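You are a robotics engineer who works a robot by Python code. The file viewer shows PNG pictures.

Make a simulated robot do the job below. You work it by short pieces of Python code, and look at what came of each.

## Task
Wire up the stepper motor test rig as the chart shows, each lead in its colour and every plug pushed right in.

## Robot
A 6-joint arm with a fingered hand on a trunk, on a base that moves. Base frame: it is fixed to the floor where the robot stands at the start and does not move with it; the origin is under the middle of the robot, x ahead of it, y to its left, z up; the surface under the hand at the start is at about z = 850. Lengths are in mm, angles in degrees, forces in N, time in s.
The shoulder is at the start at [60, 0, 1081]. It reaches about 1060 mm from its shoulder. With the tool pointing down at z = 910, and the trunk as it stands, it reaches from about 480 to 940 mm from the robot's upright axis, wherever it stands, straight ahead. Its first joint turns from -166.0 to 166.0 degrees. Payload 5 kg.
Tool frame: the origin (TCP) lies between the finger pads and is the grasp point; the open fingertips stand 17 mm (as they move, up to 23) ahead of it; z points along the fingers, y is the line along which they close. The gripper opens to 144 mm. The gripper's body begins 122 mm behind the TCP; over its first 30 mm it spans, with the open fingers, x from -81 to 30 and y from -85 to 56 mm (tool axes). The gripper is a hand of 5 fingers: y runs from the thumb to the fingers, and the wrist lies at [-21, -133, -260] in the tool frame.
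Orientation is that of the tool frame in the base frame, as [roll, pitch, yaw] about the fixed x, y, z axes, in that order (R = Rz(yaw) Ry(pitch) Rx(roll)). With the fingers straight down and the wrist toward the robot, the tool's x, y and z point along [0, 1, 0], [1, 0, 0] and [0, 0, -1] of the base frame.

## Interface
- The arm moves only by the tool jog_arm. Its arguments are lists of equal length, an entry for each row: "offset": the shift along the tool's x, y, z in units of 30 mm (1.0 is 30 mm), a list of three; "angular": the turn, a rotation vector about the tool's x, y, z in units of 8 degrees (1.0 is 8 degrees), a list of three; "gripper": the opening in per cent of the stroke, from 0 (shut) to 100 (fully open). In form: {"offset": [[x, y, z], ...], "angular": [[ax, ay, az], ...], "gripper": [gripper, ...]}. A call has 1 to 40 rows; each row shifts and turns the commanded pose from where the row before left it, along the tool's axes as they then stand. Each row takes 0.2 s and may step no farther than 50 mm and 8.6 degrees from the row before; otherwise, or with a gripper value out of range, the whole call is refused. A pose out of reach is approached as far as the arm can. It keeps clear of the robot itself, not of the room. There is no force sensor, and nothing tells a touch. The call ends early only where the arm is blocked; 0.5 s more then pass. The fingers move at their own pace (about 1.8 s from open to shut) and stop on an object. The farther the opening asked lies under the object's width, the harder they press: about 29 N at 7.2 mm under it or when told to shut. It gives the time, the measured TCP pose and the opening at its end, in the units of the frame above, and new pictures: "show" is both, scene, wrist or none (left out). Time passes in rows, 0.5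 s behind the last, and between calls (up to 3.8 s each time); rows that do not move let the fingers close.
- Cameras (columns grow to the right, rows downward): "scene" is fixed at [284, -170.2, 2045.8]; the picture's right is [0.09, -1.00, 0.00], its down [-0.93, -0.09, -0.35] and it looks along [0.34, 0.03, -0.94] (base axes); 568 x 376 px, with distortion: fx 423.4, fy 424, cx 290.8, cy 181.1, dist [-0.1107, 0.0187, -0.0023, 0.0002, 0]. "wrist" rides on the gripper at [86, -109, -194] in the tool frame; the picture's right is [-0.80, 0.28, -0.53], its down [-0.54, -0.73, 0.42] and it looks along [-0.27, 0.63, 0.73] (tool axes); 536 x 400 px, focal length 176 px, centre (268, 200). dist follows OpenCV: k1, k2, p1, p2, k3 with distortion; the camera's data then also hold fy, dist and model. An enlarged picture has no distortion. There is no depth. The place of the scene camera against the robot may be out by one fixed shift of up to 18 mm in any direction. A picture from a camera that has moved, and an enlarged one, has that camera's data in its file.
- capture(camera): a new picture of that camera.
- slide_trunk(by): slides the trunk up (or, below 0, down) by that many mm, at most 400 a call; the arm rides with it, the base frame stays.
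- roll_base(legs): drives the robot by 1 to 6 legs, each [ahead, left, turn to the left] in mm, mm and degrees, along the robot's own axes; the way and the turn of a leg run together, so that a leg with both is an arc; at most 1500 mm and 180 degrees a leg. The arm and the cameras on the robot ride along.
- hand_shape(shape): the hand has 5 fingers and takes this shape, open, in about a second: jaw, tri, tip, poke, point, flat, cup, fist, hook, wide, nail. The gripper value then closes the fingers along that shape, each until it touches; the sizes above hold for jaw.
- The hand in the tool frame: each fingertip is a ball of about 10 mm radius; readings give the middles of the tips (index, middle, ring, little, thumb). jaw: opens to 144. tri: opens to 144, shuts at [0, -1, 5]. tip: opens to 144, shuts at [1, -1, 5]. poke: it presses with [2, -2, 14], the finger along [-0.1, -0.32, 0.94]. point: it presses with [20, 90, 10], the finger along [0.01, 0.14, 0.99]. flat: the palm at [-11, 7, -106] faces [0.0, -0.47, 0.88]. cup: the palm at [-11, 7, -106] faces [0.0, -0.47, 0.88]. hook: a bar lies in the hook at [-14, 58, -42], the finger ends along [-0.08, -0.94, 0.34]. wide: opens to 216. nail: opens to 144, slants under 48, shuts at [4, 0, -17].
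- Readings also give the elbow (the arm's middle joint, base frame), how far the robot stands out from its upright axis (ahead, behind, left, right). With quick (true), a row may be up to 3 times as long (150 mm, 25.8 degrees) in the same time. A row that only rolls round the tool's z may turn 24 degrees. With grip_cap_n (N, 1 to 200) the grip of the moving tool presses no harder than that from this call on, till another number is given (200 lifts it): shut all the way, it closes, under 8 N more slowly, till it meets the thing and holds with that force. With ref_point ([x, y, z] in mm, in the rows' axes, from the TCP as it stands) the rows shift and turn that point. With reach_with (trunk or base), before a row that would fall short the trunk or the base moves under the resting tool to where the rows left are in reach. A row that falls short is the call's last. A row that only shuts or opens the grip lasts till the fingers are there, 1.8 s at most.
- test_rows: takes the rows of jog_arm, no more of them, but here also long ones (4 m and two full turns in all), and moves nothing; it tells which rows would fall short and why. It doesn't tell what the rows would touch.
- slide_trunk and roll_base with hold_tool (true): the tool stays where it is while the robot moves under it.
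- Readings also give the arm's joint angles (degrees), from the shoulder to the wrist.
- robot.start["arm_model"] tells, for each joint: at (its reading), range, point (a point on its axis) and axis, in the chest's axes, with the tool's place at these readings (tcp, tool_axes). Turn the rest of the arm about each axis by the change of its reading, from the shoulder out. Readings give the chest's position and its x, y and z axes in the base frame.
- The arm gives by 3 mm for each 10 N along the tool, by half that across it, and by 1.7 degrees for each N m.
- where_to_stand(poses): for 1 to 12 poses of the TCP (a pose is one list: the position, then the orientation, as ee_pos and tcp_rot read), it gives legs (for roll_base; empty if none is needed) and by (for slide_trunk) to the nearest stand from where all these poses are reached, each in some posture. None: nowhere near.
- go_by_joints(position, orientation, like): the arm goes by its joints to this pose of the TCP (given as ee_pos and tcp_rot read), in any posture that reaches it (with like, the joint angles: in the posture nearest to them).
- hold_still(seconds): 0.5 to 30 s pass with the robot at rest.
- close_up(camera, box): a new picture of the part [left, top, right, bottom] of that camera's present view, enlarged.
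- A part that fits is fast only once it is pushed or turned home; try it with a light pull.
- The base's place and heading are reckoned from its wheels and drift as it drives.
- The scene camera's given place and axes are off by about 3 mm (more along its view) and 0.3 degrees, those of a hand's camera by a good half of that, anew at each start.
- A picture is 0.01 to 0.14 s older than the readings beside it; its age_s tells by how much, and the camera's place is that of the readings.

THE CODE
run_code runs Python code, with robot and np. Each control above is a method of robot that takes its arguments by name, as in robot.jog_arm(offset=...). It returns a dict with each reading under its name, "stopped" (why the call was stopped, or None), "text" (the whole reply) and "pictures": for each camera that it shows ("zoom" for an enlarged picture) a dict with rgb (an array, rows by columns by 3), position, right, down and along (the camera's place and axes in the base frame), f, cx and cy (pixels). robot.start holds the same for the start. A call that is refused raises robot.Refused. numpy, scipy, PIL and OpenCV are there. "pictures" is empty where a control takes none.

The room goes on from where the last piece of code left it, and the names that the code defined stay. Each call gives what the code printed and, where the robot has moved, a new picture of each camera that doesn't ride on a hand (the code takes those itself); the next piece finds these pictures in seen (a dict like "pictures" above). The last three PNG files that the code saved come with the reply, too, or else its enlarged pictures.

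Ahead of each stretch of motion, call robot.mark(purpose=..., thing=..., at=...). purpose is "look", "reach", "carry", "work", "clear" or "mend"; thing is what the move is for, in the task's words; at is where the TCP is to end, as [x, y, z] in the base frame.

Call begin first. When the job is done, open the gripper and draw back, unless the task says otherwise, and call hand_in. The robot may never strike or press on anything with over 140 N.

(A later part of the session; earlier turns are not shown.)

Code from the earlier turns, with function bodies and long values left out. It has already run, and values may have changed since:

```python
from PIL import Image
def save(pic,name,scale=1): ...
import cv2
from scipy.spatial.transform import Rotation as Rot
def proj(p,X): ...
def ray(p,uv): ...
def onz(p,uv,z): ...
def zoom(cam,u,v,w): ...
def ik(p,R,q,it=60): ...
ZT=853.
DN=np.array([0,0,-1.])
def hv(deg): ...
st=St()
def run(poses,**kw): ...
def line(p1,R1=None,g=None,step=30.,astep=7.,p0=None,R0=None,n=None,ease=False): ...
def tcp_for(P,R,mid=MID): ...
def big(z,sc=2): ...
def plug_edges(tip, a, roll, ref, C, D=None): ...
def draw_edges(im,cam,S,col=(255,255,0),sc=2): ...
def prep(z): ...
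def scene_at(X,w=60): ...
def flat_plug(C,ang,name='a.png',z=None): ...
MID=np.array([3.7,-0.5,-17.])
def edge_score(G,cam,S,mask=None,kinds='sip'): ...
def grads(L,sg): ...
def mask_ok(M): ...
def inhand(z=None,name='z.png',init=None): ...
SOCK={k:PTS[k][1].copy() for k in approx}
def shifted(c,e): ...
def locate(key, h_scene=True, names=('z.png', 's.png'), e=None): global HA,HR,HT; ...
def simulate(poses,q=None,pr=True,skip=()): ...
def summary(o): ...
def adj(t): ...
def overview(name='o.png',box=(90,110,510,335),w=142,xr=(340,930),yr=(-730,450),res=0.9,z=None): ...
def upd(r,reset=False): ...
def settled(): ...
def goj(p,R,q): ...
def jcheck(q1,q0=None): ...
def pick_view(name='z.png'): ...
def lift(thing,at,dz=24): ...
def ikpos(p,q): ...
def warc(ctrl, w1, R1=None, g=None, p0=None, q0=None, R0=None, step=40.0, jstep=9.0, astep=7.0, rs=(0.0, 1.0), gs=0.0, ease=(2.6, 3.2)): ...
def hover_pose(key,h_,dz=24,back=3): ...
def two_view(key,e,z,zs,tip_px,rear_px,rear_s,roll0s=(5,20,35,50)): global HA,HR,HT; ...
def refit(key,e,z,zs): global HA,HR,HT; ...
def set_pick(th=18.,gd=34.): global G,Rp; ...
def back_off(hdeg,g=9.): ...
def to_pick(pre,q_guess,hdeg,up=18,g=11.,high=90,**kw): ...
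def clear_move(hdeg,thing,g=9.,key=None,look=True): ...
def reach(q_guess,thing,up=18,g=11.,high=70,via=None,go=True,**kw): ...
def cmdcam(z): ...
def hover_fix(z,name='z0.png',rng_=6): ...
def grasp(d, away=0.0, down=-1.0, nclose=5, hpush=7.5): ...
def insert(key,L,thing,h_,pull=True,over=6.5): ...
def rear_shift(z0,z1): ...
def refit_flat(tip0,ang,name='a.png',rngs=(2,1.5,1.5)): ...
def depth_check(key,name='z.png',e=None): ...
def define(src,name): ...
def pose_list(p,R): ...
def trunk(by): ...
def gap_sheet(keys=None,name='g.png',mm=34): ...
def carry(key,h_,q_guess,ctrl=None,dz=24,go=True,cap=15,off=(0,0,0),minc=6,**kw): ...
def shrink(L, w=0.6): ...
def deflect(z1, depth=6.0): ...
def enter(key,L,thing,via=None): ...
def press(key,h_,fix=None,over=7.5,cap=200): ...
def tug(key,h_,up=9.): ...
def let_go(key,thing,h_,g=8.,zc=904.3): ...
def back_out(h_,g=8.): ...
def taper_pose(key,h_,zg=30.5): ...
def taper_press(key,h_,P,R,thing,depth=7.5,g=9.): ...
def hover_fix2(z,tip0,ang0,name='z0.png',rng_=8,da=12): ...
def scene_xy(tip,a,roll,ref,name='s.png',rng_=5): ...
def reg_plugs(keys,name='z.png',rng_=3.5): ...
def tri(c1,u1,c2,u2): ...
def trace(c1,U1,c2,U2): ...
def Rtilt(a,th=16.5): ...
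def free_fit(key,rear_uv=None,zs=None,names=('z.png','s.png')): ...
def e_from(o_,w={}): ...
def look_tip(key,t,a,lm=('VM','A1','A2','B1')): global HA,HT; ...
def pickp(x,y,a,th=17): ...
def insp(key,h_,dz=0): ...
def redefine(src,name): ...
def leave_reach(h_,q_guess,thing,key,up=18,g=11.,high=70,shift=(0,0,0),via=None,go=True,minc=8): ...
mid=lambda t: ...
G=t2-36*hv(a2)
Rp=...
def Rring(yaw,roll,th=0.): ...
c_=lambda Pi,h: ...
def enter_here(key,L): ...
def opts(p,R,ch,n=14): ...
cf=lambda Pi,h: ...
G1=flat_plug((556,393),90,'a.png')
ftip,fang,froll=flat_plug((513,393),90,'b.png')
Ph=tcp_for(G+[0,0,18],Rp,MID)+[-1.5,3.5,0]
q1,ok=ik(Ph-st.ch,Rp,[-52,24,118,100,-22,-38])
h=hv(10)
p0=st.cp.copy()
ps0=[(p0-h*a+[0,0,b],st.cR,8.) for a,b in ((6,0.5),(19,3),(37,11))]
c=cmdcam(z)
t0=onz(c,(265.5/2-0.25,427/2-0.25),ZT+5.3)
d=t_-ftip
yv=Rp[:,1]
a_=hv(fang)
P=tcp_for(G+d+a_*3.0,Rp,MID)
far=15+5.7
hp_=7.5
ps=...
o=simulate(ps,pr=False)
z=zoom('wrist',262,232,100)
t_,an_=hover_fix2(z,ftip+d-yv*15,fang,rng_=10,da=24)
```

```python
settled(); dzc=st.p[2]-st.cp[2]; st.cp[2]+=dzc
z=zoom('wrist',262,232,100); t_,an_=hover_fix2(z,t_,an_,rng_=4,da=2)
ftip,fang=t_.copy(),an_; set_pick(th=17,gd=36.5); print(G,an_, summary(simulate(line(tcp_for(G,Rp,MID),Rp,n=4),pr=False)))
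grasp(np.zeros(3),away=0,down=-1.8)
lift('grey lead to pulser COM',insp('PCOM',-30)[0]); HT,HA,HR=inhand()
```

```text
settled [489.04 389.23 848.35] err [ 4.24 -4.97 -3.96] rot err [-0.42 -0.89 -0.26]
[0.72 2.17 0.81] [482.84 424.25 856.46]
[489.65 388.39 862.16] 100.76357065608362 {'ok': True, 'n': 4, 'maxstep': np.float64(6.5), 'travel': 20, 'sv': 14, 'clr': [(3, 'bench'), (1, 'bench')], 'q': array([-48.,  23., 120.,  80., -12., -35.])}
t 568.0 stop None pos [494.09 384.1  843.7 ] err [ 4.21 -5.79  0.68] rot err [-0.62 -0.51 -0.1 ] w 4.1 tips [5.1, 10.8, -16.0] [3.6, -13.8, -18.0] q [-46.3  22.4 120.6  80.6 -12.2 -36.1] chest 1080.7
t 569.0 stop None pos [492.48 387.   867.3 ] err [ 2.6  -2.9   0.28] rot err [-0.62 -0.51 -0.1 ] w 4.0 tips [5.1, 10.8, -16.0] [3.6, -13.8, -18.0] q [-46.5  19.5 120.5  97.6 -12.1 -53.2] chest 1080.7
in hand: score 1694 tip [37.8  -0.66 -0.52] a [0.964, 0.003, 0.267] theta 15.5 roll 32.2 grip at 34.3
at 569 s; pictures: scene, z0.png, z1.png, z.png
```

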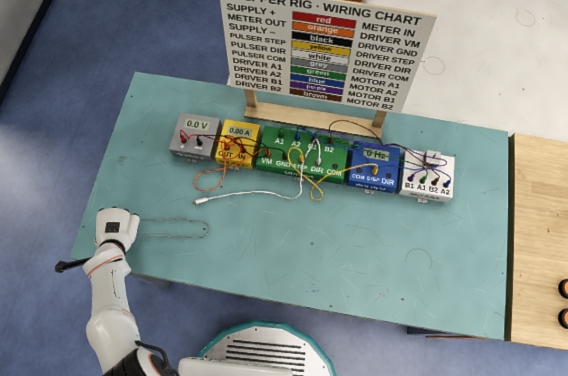

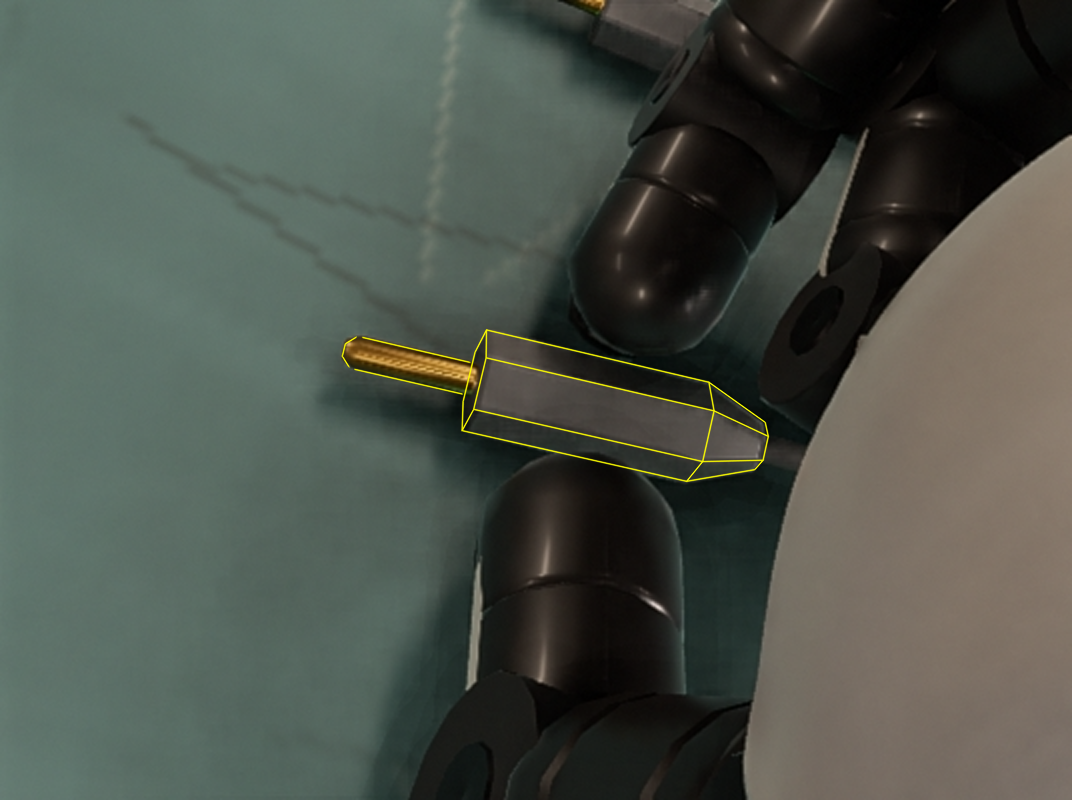

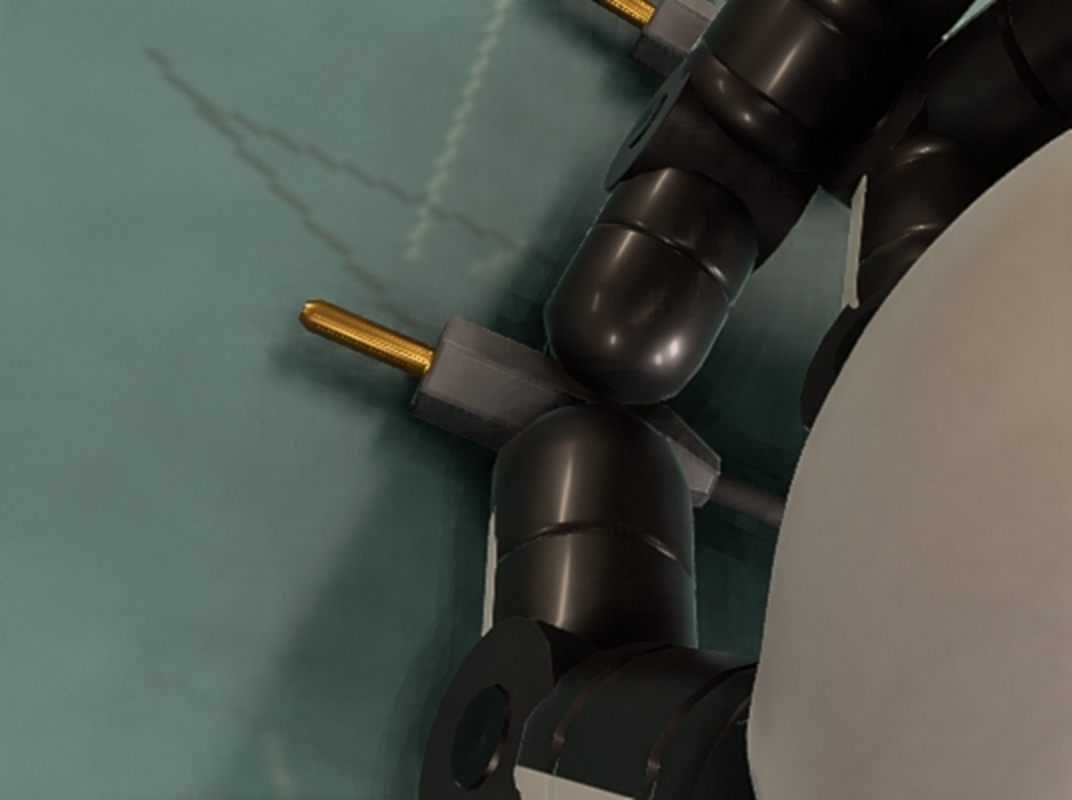

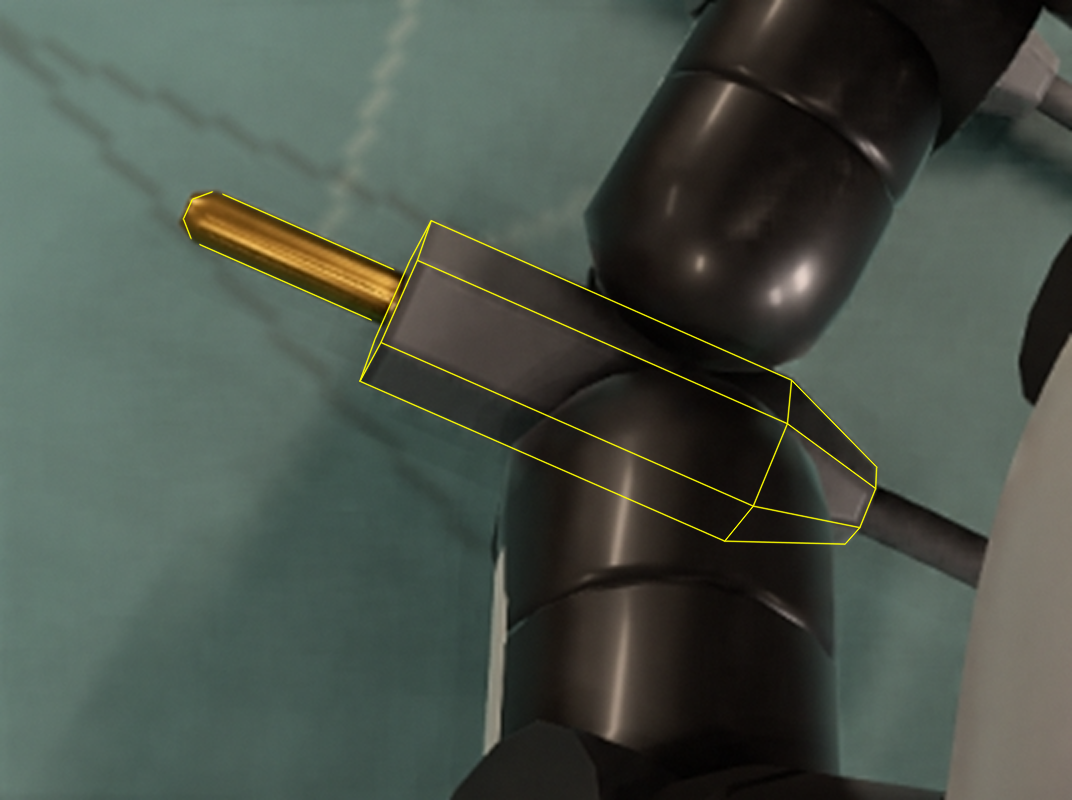

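```python
st.cp[2]-=dzc
for x,y,a in ((560,40,100),(600,20,100),(540,60,90),(600,20,110),(580,0,115),(520,80,80)):
    p,R=pickp(x,y,a); print((x,y,a),opts(p,R,st.ch,12))
tail=np.array([554,368,856.])
cf=lambda Pi,h:[st.cp+[20,-40,170],np.array([680,100,1120.]),np.array([590,-260,1100.]),Pi-h*90+[0,0,55]]
for h_ in (-30,-35):
    carry('PCOM',h_,[33,34,114,-38,-67,-35],ctrl=cf,go=False,step=45,rs=(0.03,0.85),jstep=10.)
o=simulate(st.ps,pr=False)
for (p,R,g),x in zip(st.ps,o): print(np.round(p),np.round(x[0]),round(x[3]),round(np.linalg.norm(p+R@(HT-HA*52)-tail)),np.round(R@HA,2))
```

```text
(560, 40, 100) [[2, 14, 134, -75, -24, 87, 31], [2, 14, 134, 93, 24, -106, 31]]
(600, 20, 100) [[5, 19, 127, 84, 26, -99, 33], [5, 19, 127, -83, -26, 94, 33]]
(540, 60, 90) [[-5, 10, 141, -45, -16, 67, 21], [-5, 10, 141, 127, 16, -121, 21]]
(600, 20, 110) [[7, 21, 123, -93, -34, 98, 44], [7, 21, 123, 70, 34, -99, 44]]
(580, 0, 115) [[11, 21, 123, 63, 40, -103, 52], [11, 21, 123, -96, -40, 97, 52]]
(520, 80, 80) [[-13, 6, 145, 10, -14, 25, 18]]
seated: {'bench': (np.float64(19.7), 24), 'boxes': (np.float64(8.9), 6), 'PSTEP': (np.float64(10.6), 1)} [ 30.  35. 114. -30. -65. -41.]
{'ok': False, 'n': 25, 'maxstep': np.float64(9.0), 'travel': 159, 'sv': 14, 'clr': [(42, 'bench'), (100, 'bench'), (139, 'bench'), (162, 'bench'), (177, 'bench'), (188, 'bench'), (197, 'bench'), (178, 'bench'), (159, 'bench'), (144, 'bench'), (114, 'DIR'), (64, 'PSTEP'), (25, 'PSTEP')], 'q': array([ 30.,  30., 115., -34., -61., -38.])}
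NOT RUN
seated: {'bench': (np.float64(19.7), 24), 'boxes': (np.float64(8.9), 6), 'PSTEP': (np.float64(14.1), 1)} [ 28.  34. 116. -22. -63. -46.]
{'ok': False, 'n': 25, 'maxstep': np.float64(8.4), 'travel': 151, 'sv': 14, 'clr': [(42, 'bench'), (100, 'bench'), (140, 'bench'), (163, 'bench'), (179, 'bench'), (190, 'bench'), (198, 'bench'), (182, 'bench'), (161, 'bench'), (144, 'bench'), (110, 'DIR'), (63, 'DIR'), (27, 'PSTEP')], 'q': array([ 28.,  29., 117., -25., -58., -43.])}
NOT RUN
[492. 385. 886.] [-47.  17. 121.  99. -12. -55.] 14 72 [-0.18  0.98  0.04]
[499. 373. 915.] [-46.  13. 123.  97. -12. -54.] 15 88 [-0.19  0.98  0.03]
[512. 349. 948.] [-45.   8. 126.  92. -14. -54.] 18 116 [-0.21  0.98 -0.01]
[525. 321. 974.] [-43.   4. 128.  86. -16. -54.] 20 147 [-0.23  0.97 -0.08]
[537. 293. 995.] [-42.  -0. 131.  80. -19. -53.] 23 176 [-0.24  0.96 -0.16]
[ 548.  265. 1010.] [-40.  -3. 133.  74. -21. -52.] 26 204 [-0.24  0.94 -0.25]
[ 558.  237. 1023.] [-38.  -6. 135.  68. -23. -52.] 28 231 [-0.23  0.91 -0.34]
[ 567.  209. 1034.] [-36.  -8. 137.  62. -26. -51.] 30 257 [-0.22  0.88 -0.43]
[ 575.  181. 1043.] [-34. -10. 140.  56. -28. -51.] 33 283 [-0.2   0.83 -0.52]
[ 583.  153. 1051.] [-31. -11. 142.  49. -30. -50.] 34 308 [-0.17  0.78 -0.6 ]
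[ 590.  124. 1058.] [-28. -12. 144.  43. -33. -49.] 36 334 [-0.13  0.72 -0.68]
[ 597.   93. 1063.] [-25. -13. 146.  36. -35. -49.] 38 361 [-0.1   0.65 -0.75]
[ 604.   61. 1067.] [-20. -13. 147.  28. -38. -48.] 39 388 [-0.06  0.58 -0.82]
[ 611.   27. 1071.] [-15. -13. 149.  21. -41. -47.] 41 417 [-0.02  0.49 -0.87]
[ 619.  -11. 1072.] [ -9. -13. 149.  13. -44. -47.] 43 449 [ 0.02  0.39 -0.92]
[ 627.  -52. 1072.] [ -2. -11. 149.   4. -47. -46.] 45 484 [ 0.04  0.29 -0.95]
[ 635.  -93. 1070.] [  5.  -8. 148.  -4. -50. -45.] 49 518 [ 0.06  0.2  -0.98]
[ 644. -134. 1064.] [ 11.  -5. 146. -11. -53. -45.] 52 553 [ 0.06  0.12 -0.99]
[ 654. -174. 1056.] [ 17.  -1. 144. -17. -55. -44.] 56 586 [ 0.05  0.06 -1.  ]
[ 668. -212. 1043.] [ 22.   4. 140. -22. -57. -44.] 60 618 [ 0.04  0.01 -1.  ]
[ 685. -246. 1026.] [ 26.  10. 135. -25. -58. -43.] 63 648 [ 0.02 -0.01 -1.  ]
[ 708. -274. 1005.] [ 27.  16. 129. -25. -58. -43.] 65 673 [ 0.01 -0.   -1.  ]
[ 734. -293.  983.] [ 28.  23. 123. -25. -58. -43.] 66 693 [ 0. -0. -1.]
[ 753. -305.  968.] [ 28.  27. 119. -25. -58. -43.] 67 706 [-0.  0. -1.]
[ 762. -311.  961.] [ 28.  29. 117. -25. -58. -43.] 68 713 [-0.  0. -1.]
at 569 s; pictures: none, as the robot has not moved
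```

```python
cf=lambda Pi,h:[st.cp+[30,-60,150],np.array([620,60,1060.]),np.array([520,-330,1060.]),np.array([620,-330,1030.]),Pi-h*45+[0,0,50]]
carry('PCOM',-32,[33,34,114,-38,-67,-35],ctrl=cf,go=False,step=45,rs=(0.3,0.92),jstep=10.)
o=simulate(st.ps,pr=False)
for (p,R,g),x in zip(st.ps,o): print(np.round(p),np.round(x[0]),round(x[3]),round(x[4][0]),x[4][1],np.round(R@HA,2))
```

```text
seated: {'bench': (np.float64(19.7), 24), 'boxes': (np.float64(8.9), 6), 'PSTEP': (np.float64(12.0), 1)} [ 29.  35. 115. -27. -64. -43.]
{'ok': False, 'n': 28, 'maxstep': np.float64(9.3), 'travel': 172, 'sv': 14, 'clr': [(41, 'bench'), (93, 'bench'), (130, 'bench'), (154, 'bench'), (165, 'bench'), (169, 'bench'), (170, 'bench'), (171, 'bench'), (172, 'bench'), (172, 'bench'), (153, 'bench'), (132, 'bench'), (97, 'PSTEP'), (38, 'PSTEP')], 'q': array([ 29.,  30., 116., -30., -60., -40.])}
NOT RUN
[493. 383. 885.] [-47.  17. 121.  99. -12. -55.] 14 41 bench [-0.17  0.98  0.04]
[501. 365. 911.] [-45.  13. 124.  99. -12. -55.] 14 66 bench [-0.15  0.99  0.06]
[511. 335. 938.] [-42.   8. 127.  99. -12. -55.] 14 93 bench [-0.1   0.99  0.08]
[520. 301. 960.] [-39.   3. 130.  99. -12. -55.] 15 114 bench [-0.05  0.99  0.1 ]
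[529. 264. 977.] [-36.  -2. 133.  99. -12. -55.] 15 130 bench [0.01 0.99 0.11]
[537. 225. 991.] [-32.  -6. 136.  99. -12. -55.] 15 143 bench [0.08 0.99 0.13]
[ 543.  185. 1003.] [-28. -10. 138.  99. -12. -55.] 15 154 bench [0.14 0.98 0.14]
[ 549.  145. 1012.] [-25. -13. 141.  95. -13. -54.] 17 161 bench [0.16 0.98 0.08]
[ 553.  111. 1019.] [-23. -15. 142.  89. -16. -53.] 19 165 bench [ 0.15  0.99 -0.01]
[ 557.   82. 1023.] [-21. -17. 144.  82. -18. -53.] 22 167 bench [ 0.14  0.99 -0.1 ]
[ 560.   56. 1027.] [-19. -18. 145.  76. -20. -52.] 24 169 bench [ 0.13  0.97 -0.2 ]
[ 563.   32. 1030.] [-18. -19. 147.  70. -23. -51.] 27 169 bench [ 0.12  0.95 -0.29]
[ 565.    8. 1033.] [-16. -20. 148.  64. -25. -51.] 29 170 bench [ 0.12  0.92 -0.39]
[ 568.  -15. 1035.] [-14. -20. 149.  57. -27. -50.] 30 171 bench [ 0.11  0.87 -0.48]
[ 571.  -38. 1037.] [-12. -20. 150.  51. -30. -49.] 32 171 bench [ 0.11  0.82 -0.57]
[ 573.  -61. 1038.] [ -9. -19. 152.  44. -32. -48.] 33 171 bench [ 0.11  0.75 -0.65]
[ 576.  -85. 1039.] [ -6. -18. 152.  37. -35. -48.] 35 172 bench [ 0.11  0.68 -0.73]
[ 580. -110. 1040.] [ -2. -17. 153.  29. -38. -47.] 37 172 bench [ 0.1  0.6 -0.8]
[ 585. -137. 1040.] [  2. -15. 153.  21. -41. -46.] 39 172 bench [ 0.1   0.51 -0.86]
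[ 590. -166. 1040.] [  8. -13. 152.  13. -44. -45.] 42 165 bench [ 0.09  0.41 -0.91]
[ 598. -198. 1039.] [ 14.  -9. 151.   4. -47. -44.] 46 153 bench [ 0.07  0.31 -0.95]
[ 610. -232. 1036.] [ 20.  -5. 148.  -5. -51. -43.] 50 143 bench [ 0.05  0.22 -0.97]
[ 630. -266. 1030.] [ 26.   2. 143. -15. -54. -42.] 56 132 bench [ 0.03  0.13 -0.99]
[ 661. -292. 1019.] [ 30.   9. 136. -23. -57. -41.] 61 118 bench [ 0.01  0.06 -1.  ]
[ 698. -302. 1004.] [ 31.  17. 128. -29. -60. -40.] 66 97 PSTEP [ 0.01  0.   -1.  ]
[ 733. -304.  986.] [ 30.  23. 122. -30. -60. -40.] 68 63 PSTEP [ 0.01 -0.   -1.  ]
[ 754. -307.  971.] [ 29.  28. 118. -30. -60. -40.] 69 38 PSTEP [ 0. -0. -1.]
[ 762. -311.  961.] [ 29.  30. 116. -30. -60. -40.] 69 26 PSTEP [-0.  0. -1.]
at 569 s; pictures: none, as the robot has not moved
```

```python
for zz,xx,rs in ((1350,660,(0.03,0.8)),(1420,640,(0.03,0.8)),(1420,640,(0.03,0.6)),(1480,620,(0.03,0.7))):
    cf=lambda Pi,h:[st.cp+[30,-40,200],np.array([xx,40,zz]),np.array([560,-300,zz-90]),np.array([590,-350,1040.]),Pi-h*45+[0,0,50]]
    carry('PCOM',-32,[33,34,114,-38,-67,-35],ctrl=cf,go=False,step=45,rs=rs,jstep=10.)
    o=simulate(st.ps,pr=False); print(max(x[0][2] for x in o),[np.round(p[0]).astype(int).tolist() for p in st.ps[8::2]])
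```

```text
seated: {'bench': (np.float64(19.7), 24), 'boxes': (np.float64(8.9), 6), 'PSTEP': (np.float64(12.0), 1)} [ 29.  35. 115. -27. -64. -43.]
{'ok': False, 'n': 29, 'maxstep': np.float64(7.4), 'travel': 173, 'sv': 14, 'clr': [(42, 'bench'), (107, 'bench'), (165, 'bench'), (207, 'bench'), (240, 'bench'), (267, 'bench'), (279, 'bench'), (259, 'bench'), (241, 'bench'), (224, 'bench'), (206, 'bench'), (177, 'bench'), (132, 'bench'), (64, 'PSTEP'), (26, 'PSTEP')], 'q': array([ 29.,  30., 116., -30., -60., -40.])}
NOT RUN
153.10073457577508 [[554, 209, 1109], [564, 155, 1141], [574, 97, 1166], [582, 35, 1184], [590, -36, 1193], [599, -118, 1188], [611, -199, 1161], [632, -265, 1111], [674, -301, 1046], [733, -306, 988], [762, -311, 961]]
seated: {'bench': (np.float64(19.7), 24), 'boxes': (np.float64(8.9), 6), 'PSTEP': (np.float64(12.0), 1)} [ 29.  35. 115. -27. -64. -43.]
{'ok': False, 'n': 31, 'maxstep': np.float64(7.0), 'travel': 177, 'sv': 14, 'clr': [(42, 'bench'), (106, 'bench'), (168, 'bench'), (215, 'bench'), (254, 'bench'), (285, 'bench'), (306, 'bench'), (290, 'bench'), (274, 'bench'), (258, 'bench'), (241, 'bench'), (217, 'bench'), (180, 'bench'), (133, 'bench'), (63, 'PSTEP'), (26, 'PSTEP')], 'q': array([ 29.,  30., 116., -30., -60., -40.])}
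NOT RUN
152.3380284433134 [[546, 222, 1123], [556, 172, 1160], [564, 118, 1191], [572, 61, 1215], [580, -2, 1231], [588, -74, 1234], [599, -154, 1218], [614, -225, 1177], [639, -277, 1116], [679, -302, 1047], [734, -306, 988], [762, -311, 961]]
seated: {'bench': (np.float64(19.7), 24), 'boxes': (np.float64(8.9), 6), 'PSTEP': (np.float64(12.0), 1)} [ 29.  35. 115. -27. -64. -43.]
{'ok': False, 'n': 33, 'maxstep': np.float64(7.8), 'travel': 196, 'sv': 14, 'clr': [(42, 'bench'), (106, 'bench'), (153, 'bench'), (189, 'bench'), (221, 'bench'), (249, 'bench'), (265, 'bench'), (251, 'bench'), (243, 'bench'), (242, 'bench'), (248, 'bench'), (244, 'bench'), (222, 'bench'), (184, 'bench'), (135, 'bench'), (64, 'PSTEP'), (26, 'PSTEP')], 'q': array([ 29.,  30., 116., -30., -60., -40.])}
NOT RUN
153.545507416034 [[537, 259, 1088], [545, 223, 1122], [553, 183, 1152], [561, 139, 1180], [569, 87, 1205], [577, 25, 1225], [586, -56, 1235], [597, -141, 1222], [612, -217, 1184], [636, -273, 1122], [676, -301, 1051], [733, -306, 989], [762, -311, 961]]
seated: {'bench': (np.float64(19.7), 24), 'boxes': (np.float64(8.9), 6), 'PSTEP': (np.float64(12.0), 1)} [ 29.  35. 115. -27. -64. -43.]
{'ok': False, 'n': 33, 'maxstep': np.float64(7.3), 'travel': 190, 'sv': 14, 'clr': [(42, 'bench'), (108, 'bench'), (168, 'bench'), (214, 'bench'), (252, 'bench'), (286, 'bench'), (304, 'bench'), (291, 'bench'), (281, 'bench'), (274, 'bench'), (269, 'bench'), (257, 'bench'), (228, 'bench'), (186, 'bench'), (136, 'bench'), (64, 'PSTEP'), (26, 'PSTEP')], 'q': array([ 29.,  30., 116., -30., -60., -40.])}
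NOT RUN
152.42713793406145 [[537, 242, 1122], [545, 200, 1162], [553, 155, 1197], [560, 105, 1227], [567, 50, 1251], [575, -13, 1267], [584, -89, 1268], [597, -170, 1244], [615, -236, 1193], [641, -281, 1125], [680, -303, 1052], [734, -306, 989], [762, -311, 961]]
at 569 s; pictures: none, as the robot has not moved
```

```python
ch=st.ch+[-90,-90,0]
for nm,(p,R) in dict(Gt=pickp(580,30,100),Wt=pickp(633,150,110),PDIR=insp('PDIR',7),COM=insp('COM',10),PCOM=insp('PCOM',-32)).items(): print('  ',nm,opts(p,R,ch))
ps1=warc([st.cp+[25,-20,80],np.array([605,270,985.])],[80,-21,-52],step=45); o=simulate(ps1,pr=False); print(summary(o))
sv_=(st.cp.copy(),st.cR.copy(),st.q.copy(),st.ch.copy())
st.cp,st.cR,st.q,st.ch=ps1[-1][0]+[-90,-90,0],ps1[-1][1],o[-1][0],ch
cf=lambda Pi,h:[np.array([560,-40,1040.]),np.array([520,-330,1060.]),np.array([620,-330,1030.]),Pi-h*45+[0,0,50]]
carry('PCOM',-32,[33,34,114,-38,-67,-35],ctrl=cf,go=False,step=45,rs=(0.0,0.88),jstep=10.)
o=simulate(st.ps,pr=False); print(max(x[0][2] for x in o),[np.round(p[0]).astype(int).tolist() for p in st.ps[::2]])
st.cp,st.cR,st.q,st.ch=sv_
```

```text
Gt [[-8, 27, 113, 79, 17, -79, 22], [-8, 27, 113, -92, -17, 110, 22]]
   Wt [[-17, 39, 93, 52, 21, -53, 28], [-17, 39, 93, -117, -21, 137, 28]]
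   PDIR [[36, 59, 67, 58, 90, 129, 70], [36, 59, 67, -68, -90, 2, 66]]
   COM [[24, 51, 82, 70, 81, 125, 79], [24, 51, 82, -64, -81, -9, 78]]
   PCOM [[16, 39, 106, 135, 53, 104, 67], [16, 39, 106, -17, -53, -49, 66]]
{'ok': True, 'n': 8, 'maxstep': np.float64(4.0), 'travel': 21, 'sv': 15, 'clr': [(38, 'bench'), (83, 'bench'), (113, 'bench'), (127, 'bench')], 'q': array([-37.,   7., 124.,  80., -21., -52.])}
seated: {'bench': (np.float64(19.7), 24), 'boxes': (np.float64(8.9), 6), 'PSTEP': (np.float64(12.0), 1)} [ 16.  40. 106. -16. -54. -50.]
{'ok': True, 'n': 19, 'maxstep': np.float64(8.1), 'travel': 116, 'sv': 26, 'clr': [(133, 'bench'), (144, 'bench'), (154, 'bench'), (160, 'bench'), (166, 'bench'), (167, 'bench'), (147, 'bench'), (120, 'bench'), (62, 'PSTEP'), (26, 'PSTEP')], 'q': array([ 16.,  35., 107., -19., -50., -48.])}
NOT RUN
143.54438996320354 [[518, 165, 989], [528, 95, 1004], [535, 21, 1016], [541, -45, 1025], [549, -112, 1033], [563, -186, 1037], [596, -260, 1035], [662, -301, 1017], [734, -304, 986], [762, -311, 961]]
at 569 s; pictures: none, as the robot has not moved
```

```python
ps1=warc([st.cp+[30,-20,80],np.array([615,270,985.])],[80,-21,-52],step=45); o=simulate(ps1,pr=False); assert all(x[1] for x in o)
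run(ps1,grip_cap_n=15); r=rollb(-100,-80); settled()
t_,a_,r_=inhand(); save(robot.capture(camera='wrist')['pictures']['wrist'],'w.png',2)
ts=overview('o.png',box=(90,90,510,335),xr=(400,960),yr=(-650,480),res=0.8)
```

```text
t 571.2 stop None pos [616.05 267.78 981.7 ] err [ 1.05 -2.22 -3.3 ] rot err [-0.55 -0.72 -0.16] w 2.0 tips [4.8, 9.5, -15.9] [3.2, -14.0, -18.3] q [-35.4   8.6 122.8  77.9 -21.8 -49.9] chest 1080.7
base [ -87.8 -136.3    0.9]
t 572.6 stop None pos [518.3  187.38 981.8 ] err [ 0.54 -8.12 -3.2 ] rot err [-0.57 -0.62 -0.25] w 2.1 tips [4.8, 9.5, -15.9] [3.2, -14.0, -18.3] q [-35.5   8.6 122.8  77.9 -21.9 -49.7] chest 1080.3
settled [518.42 187.09 982.98] err [ 0.65 -8.4  -2.02] rot err [-0.39 -0.79 -0.26]
in hand: score 2338 tip [38.72 -1.19 -1.91] a [0.962, 0.014, 0.272] theta 15.8 roll 32.9 grip at 34.8
at 573 s; pictures: scene, z.png, w.png, o.png
```

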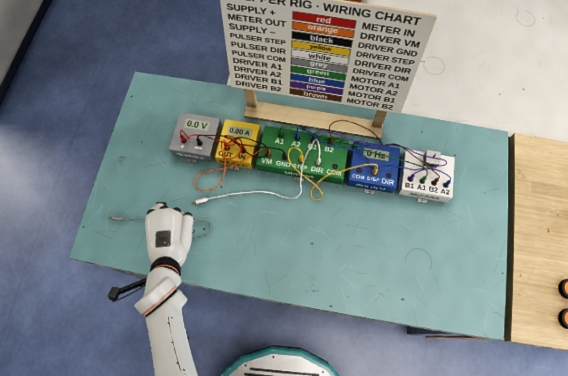

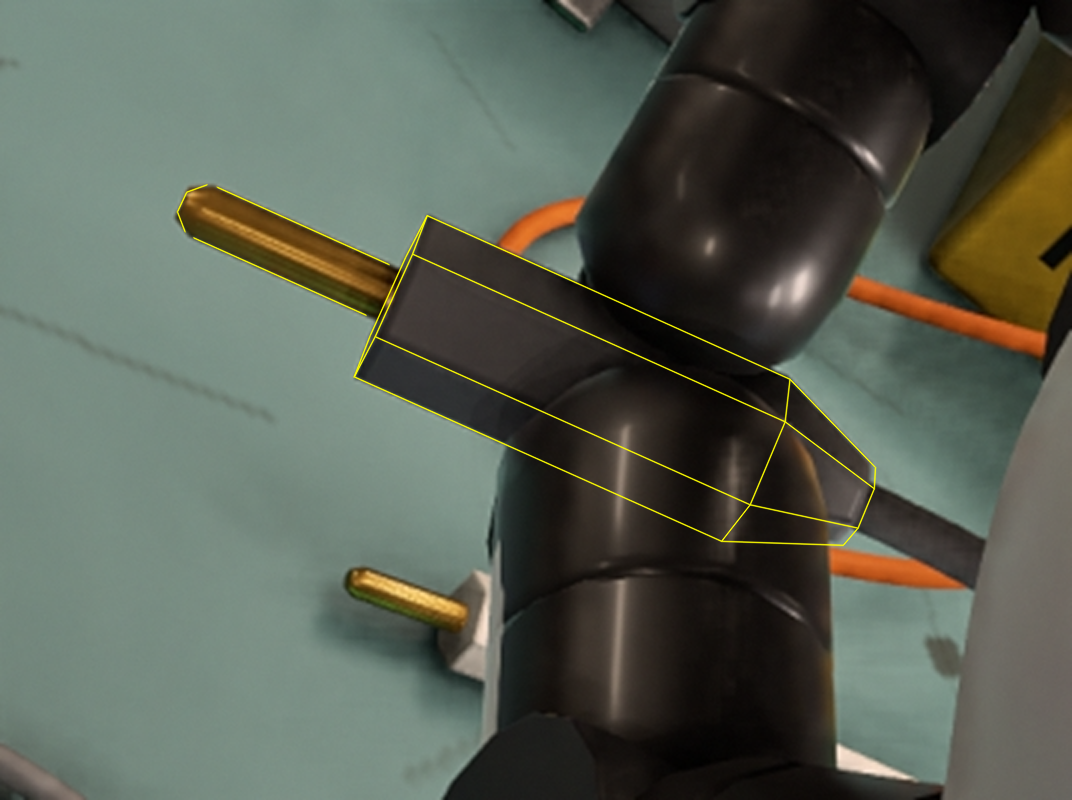

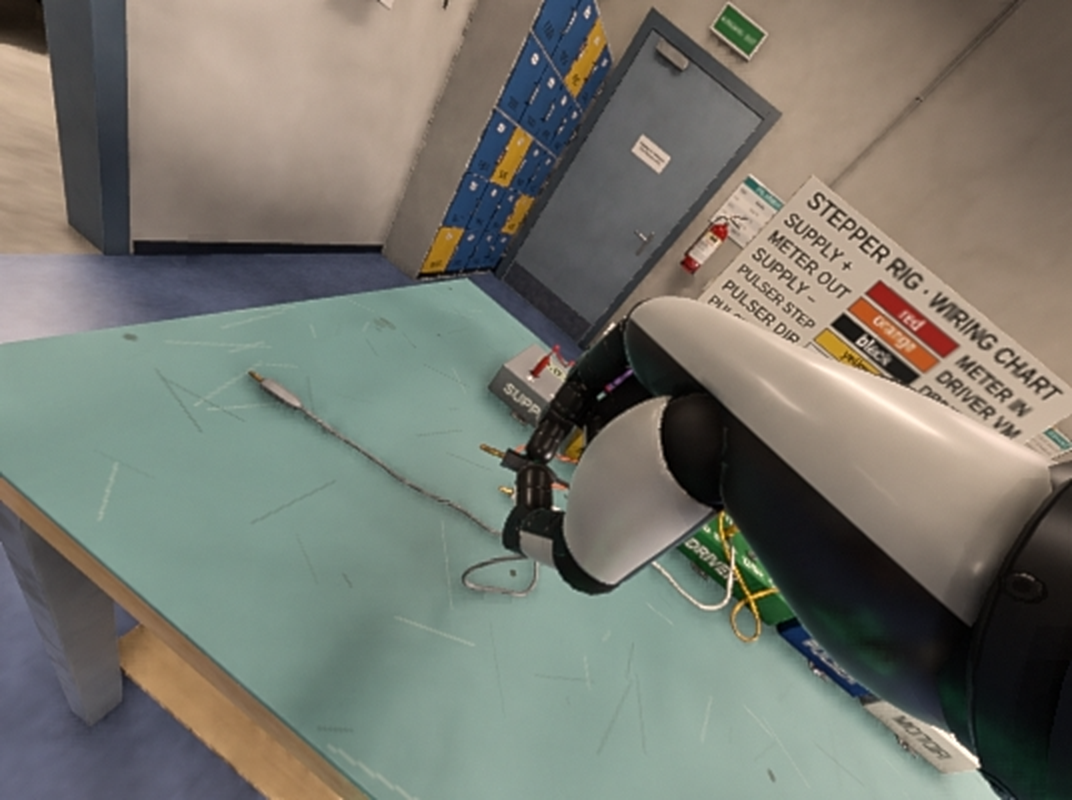

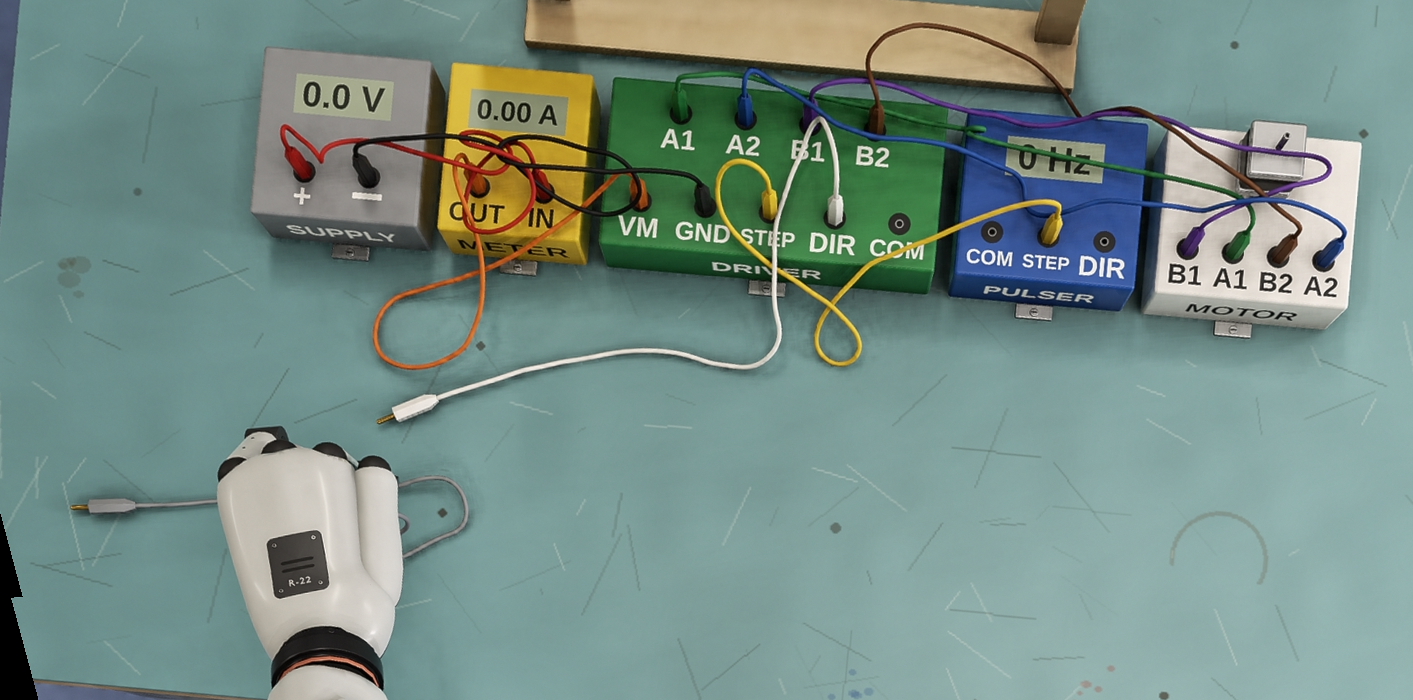

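```python
gt=refit_flat(G1[0][:2],G1[1],'a.png'); wt=flat_plug((633,150),110,'b.png')
w=robot.capture(camera='wrist')['pictures']['wrist']; c0=adj(w); tl=[]
for t,an,_ in (gt,wt):
    z=zoom('wrist',*proj(c0,t-hv(an)*12),40); c=adj(z); im=big(z); draw_edges(im,c,plug_edges(t,hv(an),0,-DN,c['position'])); tl.append(cv2.resize(im,None,fx=.6,fy=.6,interpolation=cv2.INTER_AREA))
    G1_=grads(prep(z),1.0); M=np.ones(z['rgb'].shape[:2],np.float32)
    g=[(i,j) for i in np.arange(-12,12.1,.6) for j in np.arange(-12,12.1,.6)]
    sc=[edge_score(G1_,c,plug_edges(t+[i,j,0],hv(an),0,-DN,c['position']),M,'p') for i,j in g]; print(g[int(np.argmax(sc))])
Image.fromarray(np.hstack(tl)).save('z.png')
```

```text
tip [553.57 422.22 856.45] ang 91.8 roll 0.8
tip [621.63 178.23 856.46] ang 111.9 roll 6.5
(np.float64(-2.4000000000000057), np.float64(0.5999999999999925))
(np.float64(-0.6000000000000068), np.float64(0.5999999999999925))
at 573 s; pictures: a.png, b.png, z.png
```

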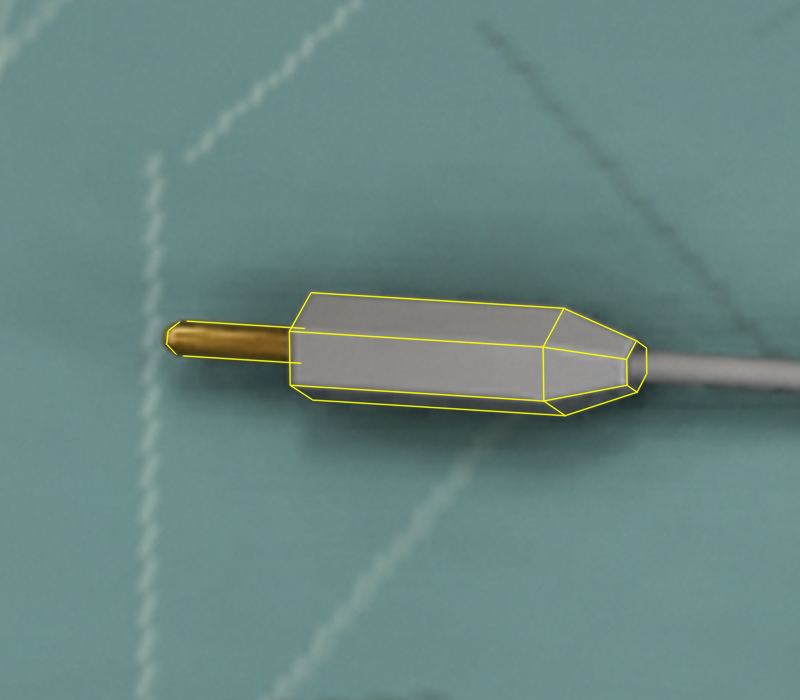

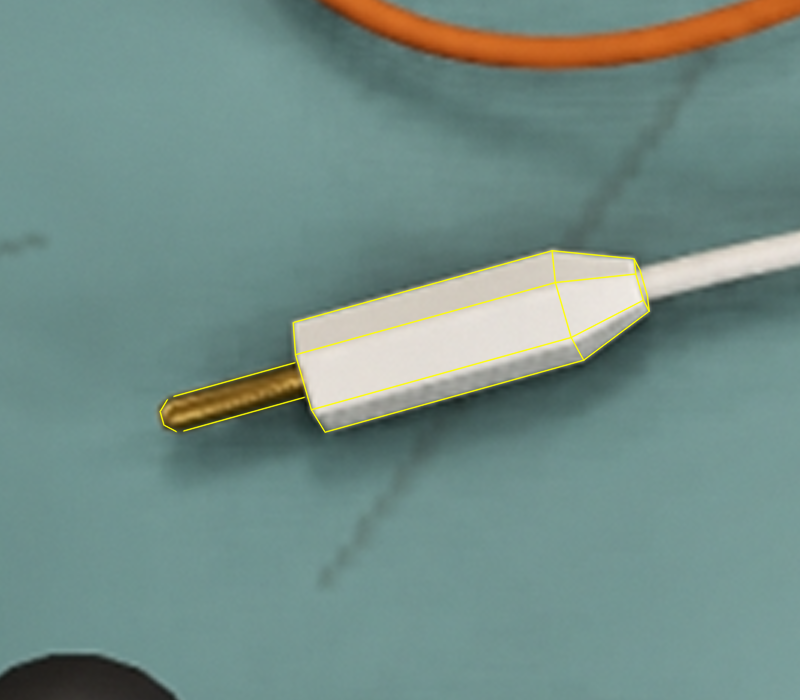

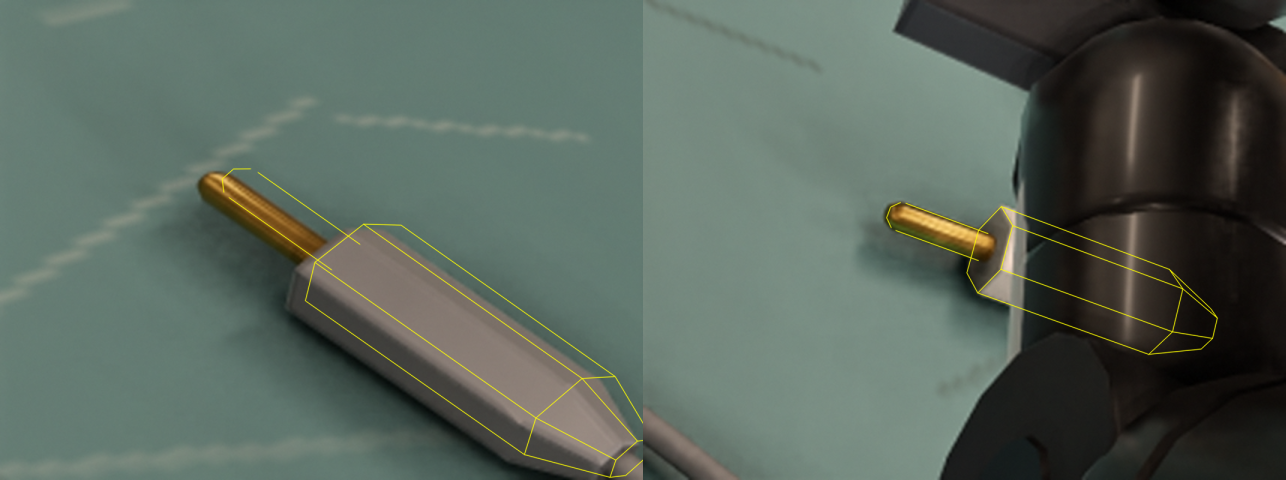

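```python
st.cp[:2]=st.p[:2]; st.cR=Rot.from_rotvec(np.radians([-0.35,-0.35,-0.2])).as_matrix()@st.cR
HT,HA,HR=0.5*(HT+t_),(HA+a_)/np.linalg.norm(HA+a_),r_
cf=lambda Pi,h:[np.array([560,-40,1040.]),np.array([520,-330,1060.]),np.array([620,-330,1030.]),Pi-h*45+[0,0,50]]
if carry('PCOM',-32,[16,39,106,-17,-53,-49],ctrl=cf,step=45,rs=(0.0,0.88),jstep=10.,dz=26):
    LW,LB=locate('PCOM')
    ts=overview('o.png',box=(90,90,510,335),xr=(400,960),yr=(-650,480),res=0.8)
    save(zoom('wrist',235,222,100),'z1.png',2)
```

```text
seated: {'bench': (np.float64(21.1), 24), 'boxes': (np.float64(9.1), 6), 'PSTEP': (np.float64(11.1), 1)} [ 16.  41. 104. -17. -53. -49.]
{'ok': True, 'n': 19, 'maxstep': np.float64(8.3), 'travel': 118, 'sv': 27, 'clr': [(132, 'bench'), (144, 'bench'), (153, 'bench'), (160, 'bench'), (167, 'bench'), (167, 'bench'), (149, 'bench'), (123, 'bench'), (63, 'PSTEP'), (27, 'PSTEP')], 'q': array([ 16.,  36., 105., -21., -48., -47.])}
t 577.3 stop None pos [ 761.47 -310.26  960.4 ] err [-1.9   0.49 -3.2 ] rot err [-0.06 -0.23 -0.06] w 1.8 tips [4.7, 11.8, -15.8] [4.0, -12.6, -17.4] q [ 17.2  35.8 105.  -20.1 -49.2 -47.5] chest 1081.1
register [('PCOM', 0.9), ('COM', 0.93), ('PDIR', 0.93)] e [-4.09 -1.37  0.97 -0.15  0.04  0.03] sd [0.25 0.51 0.5 ] max res 0.08
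in hand: score 1998 tip [37.88  0.01  0.44] a [0.962, 0.001, 0.274] theta 15.9 roll 31.6 grip at 34.7
wrist only: tip-socket [-5.61  0.31 23.73] axis [0.004, -0.009, -1.0]
scene: depth shift 1.6 score 671 median 458
both: tip-socket [-4.48  0.23 24.01] axis [-0.003, -0.01, -1.0] tool [37.34  0.54  1.33]
true tool - commanded [-5.13 -1.16 -2.15] [ 0.   -0.22  0.07]
at 577 s; pictures: scene, s.png, o.png, z1.png
```

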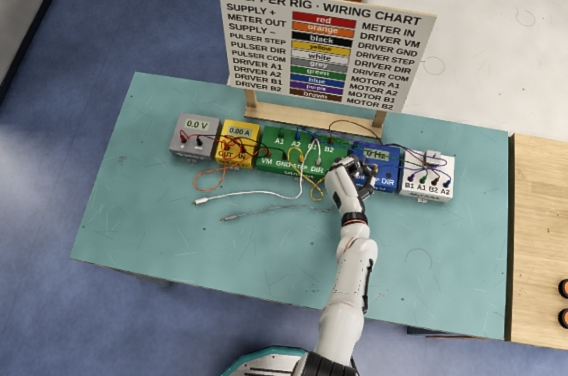

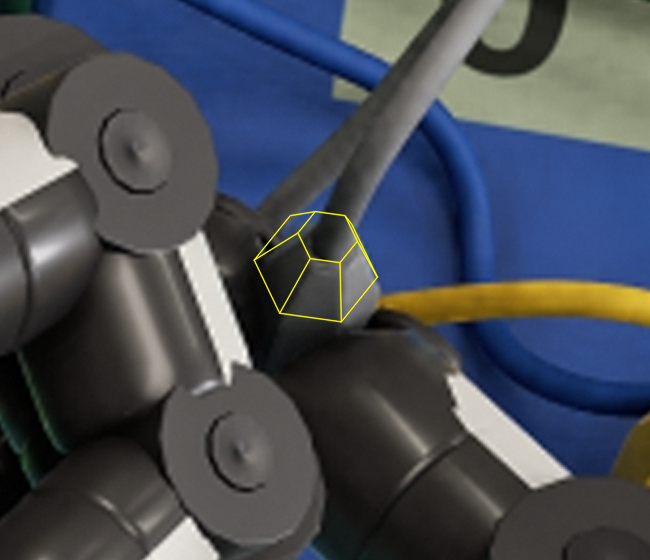

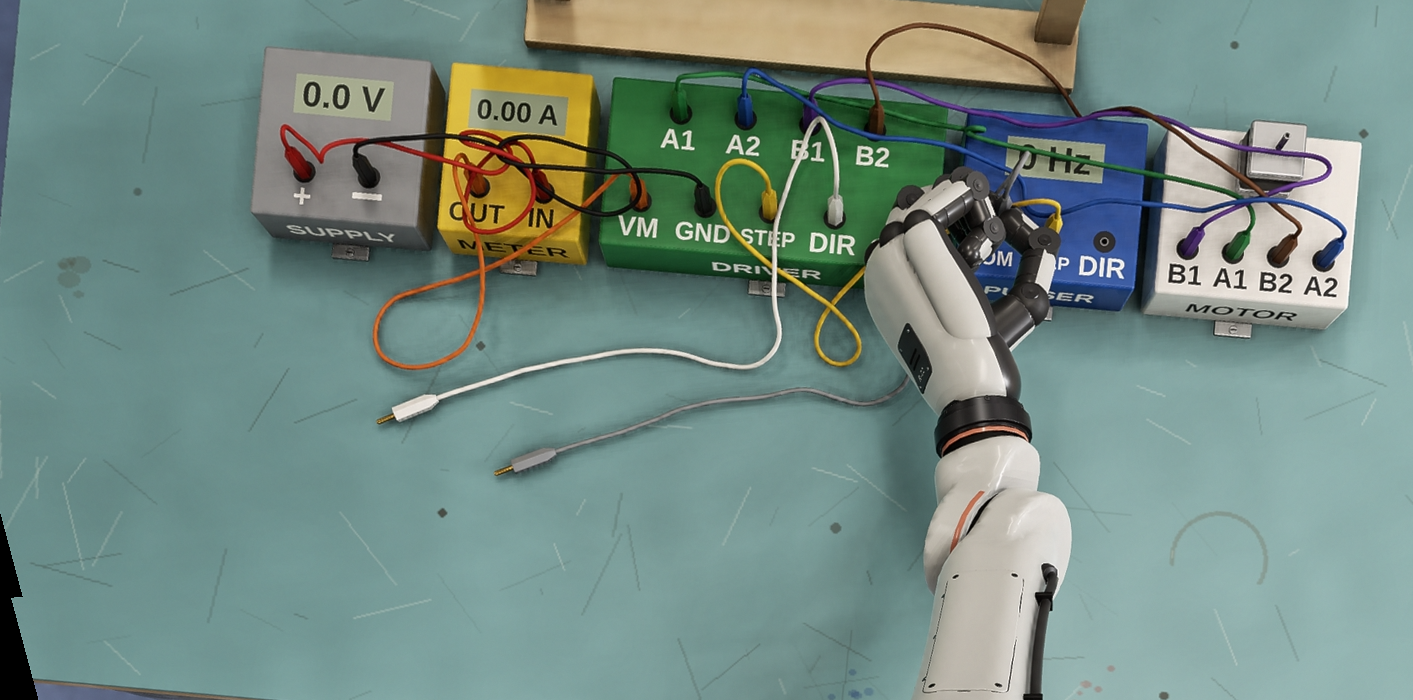

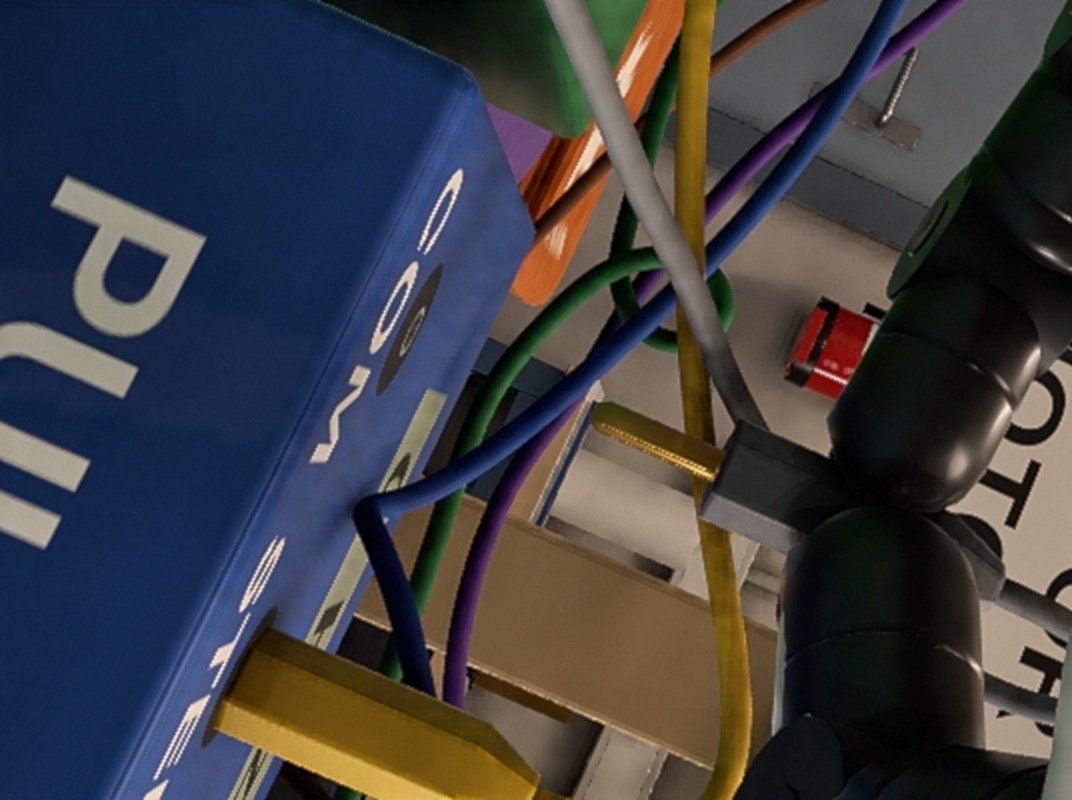

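```python
e=st.e; zw=zoom('wrist',235,222,100); cw=shifted(adj(zw),e)
# yellow cord points in the wrist view
pts=[(697,20),(690,160),(692,300),(699,420),(712,540),(730,650),(735,730)]
zs=scene_at(SOCK['PCOM']+[0,-12,40],36); cs=adj(zs); im=big(zs)
for u,v in pts:
    d_=ray(cw,(u/2,v/2))
    for s in np.arange(170,250,5):
        X=cw['position']+d_*s; uv=proj(cs,X)*2
        cv2.circle(im,(int(uv[0]),int(uv[1])),2 if s%10 else 4,(255,0,0),-1)
        if s%20==0: cv2.putText(im,str(s),(int(uv[0])+4,int(uv[1])),0,0.4,(255,255,255),1)
Image.fromarray(im).save('s.png')
for u,v in pts[3:]:
    d_=ray(cw,(u/2,v/2)); print((u,v),[np.round(cw['position']+d_*s-SOCK['PCOM'],1).tolist() for s in (210,220,230,240)])
o_=reg_plugs(['PSTEP','mB1','mA1','B2'],name='z2.png',rng_=5); print(e_from(o_))
```

```text
(699, 420) [[-19.8, 5.0, 35.3], [-9.8, 4.6, 35.5], [0.2, 4.1, 35.7], [10.2, 3.7, 36.0]]
(712, 540) [[-20.9, -6.2, 41.9], [-10.9, -7.1, 42.5], [-1.0, -8.1, 43.0], [8.9, -9.1, 43.6]]
(730, 650) [[-22.5, -15.8, 48.5], [-12.7, -17.3, 49.3], [-2.8, -18.7, 50.2], [7.0, -20.2, 51.1]]
(735, 730) [[-24.1, -23.0, 52.3], [-14.3, -24.8, 53.3], [-4.5, -26.6, 54.4], [5.3, -28.4, 55.4]]
PSTEP n [0.26 0.97 0.  ] seen off: side 2.26 up -0.91 score 4728
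mB1 n [0.62 0.79 0.  ] seen off: side 3.96 up -0.83 score 4186
mA1 n [0.69 0.72 0.  ] seen off: side 4.96 up -0.82 score 4149
B2 n [-0.24  0.97  0.  ] seen off: side 2.3 up -1.26 score 2222
[-3.33 -2.56  0.87  0.    0.    0.  ]
at 577 s; pictures: s.png
```

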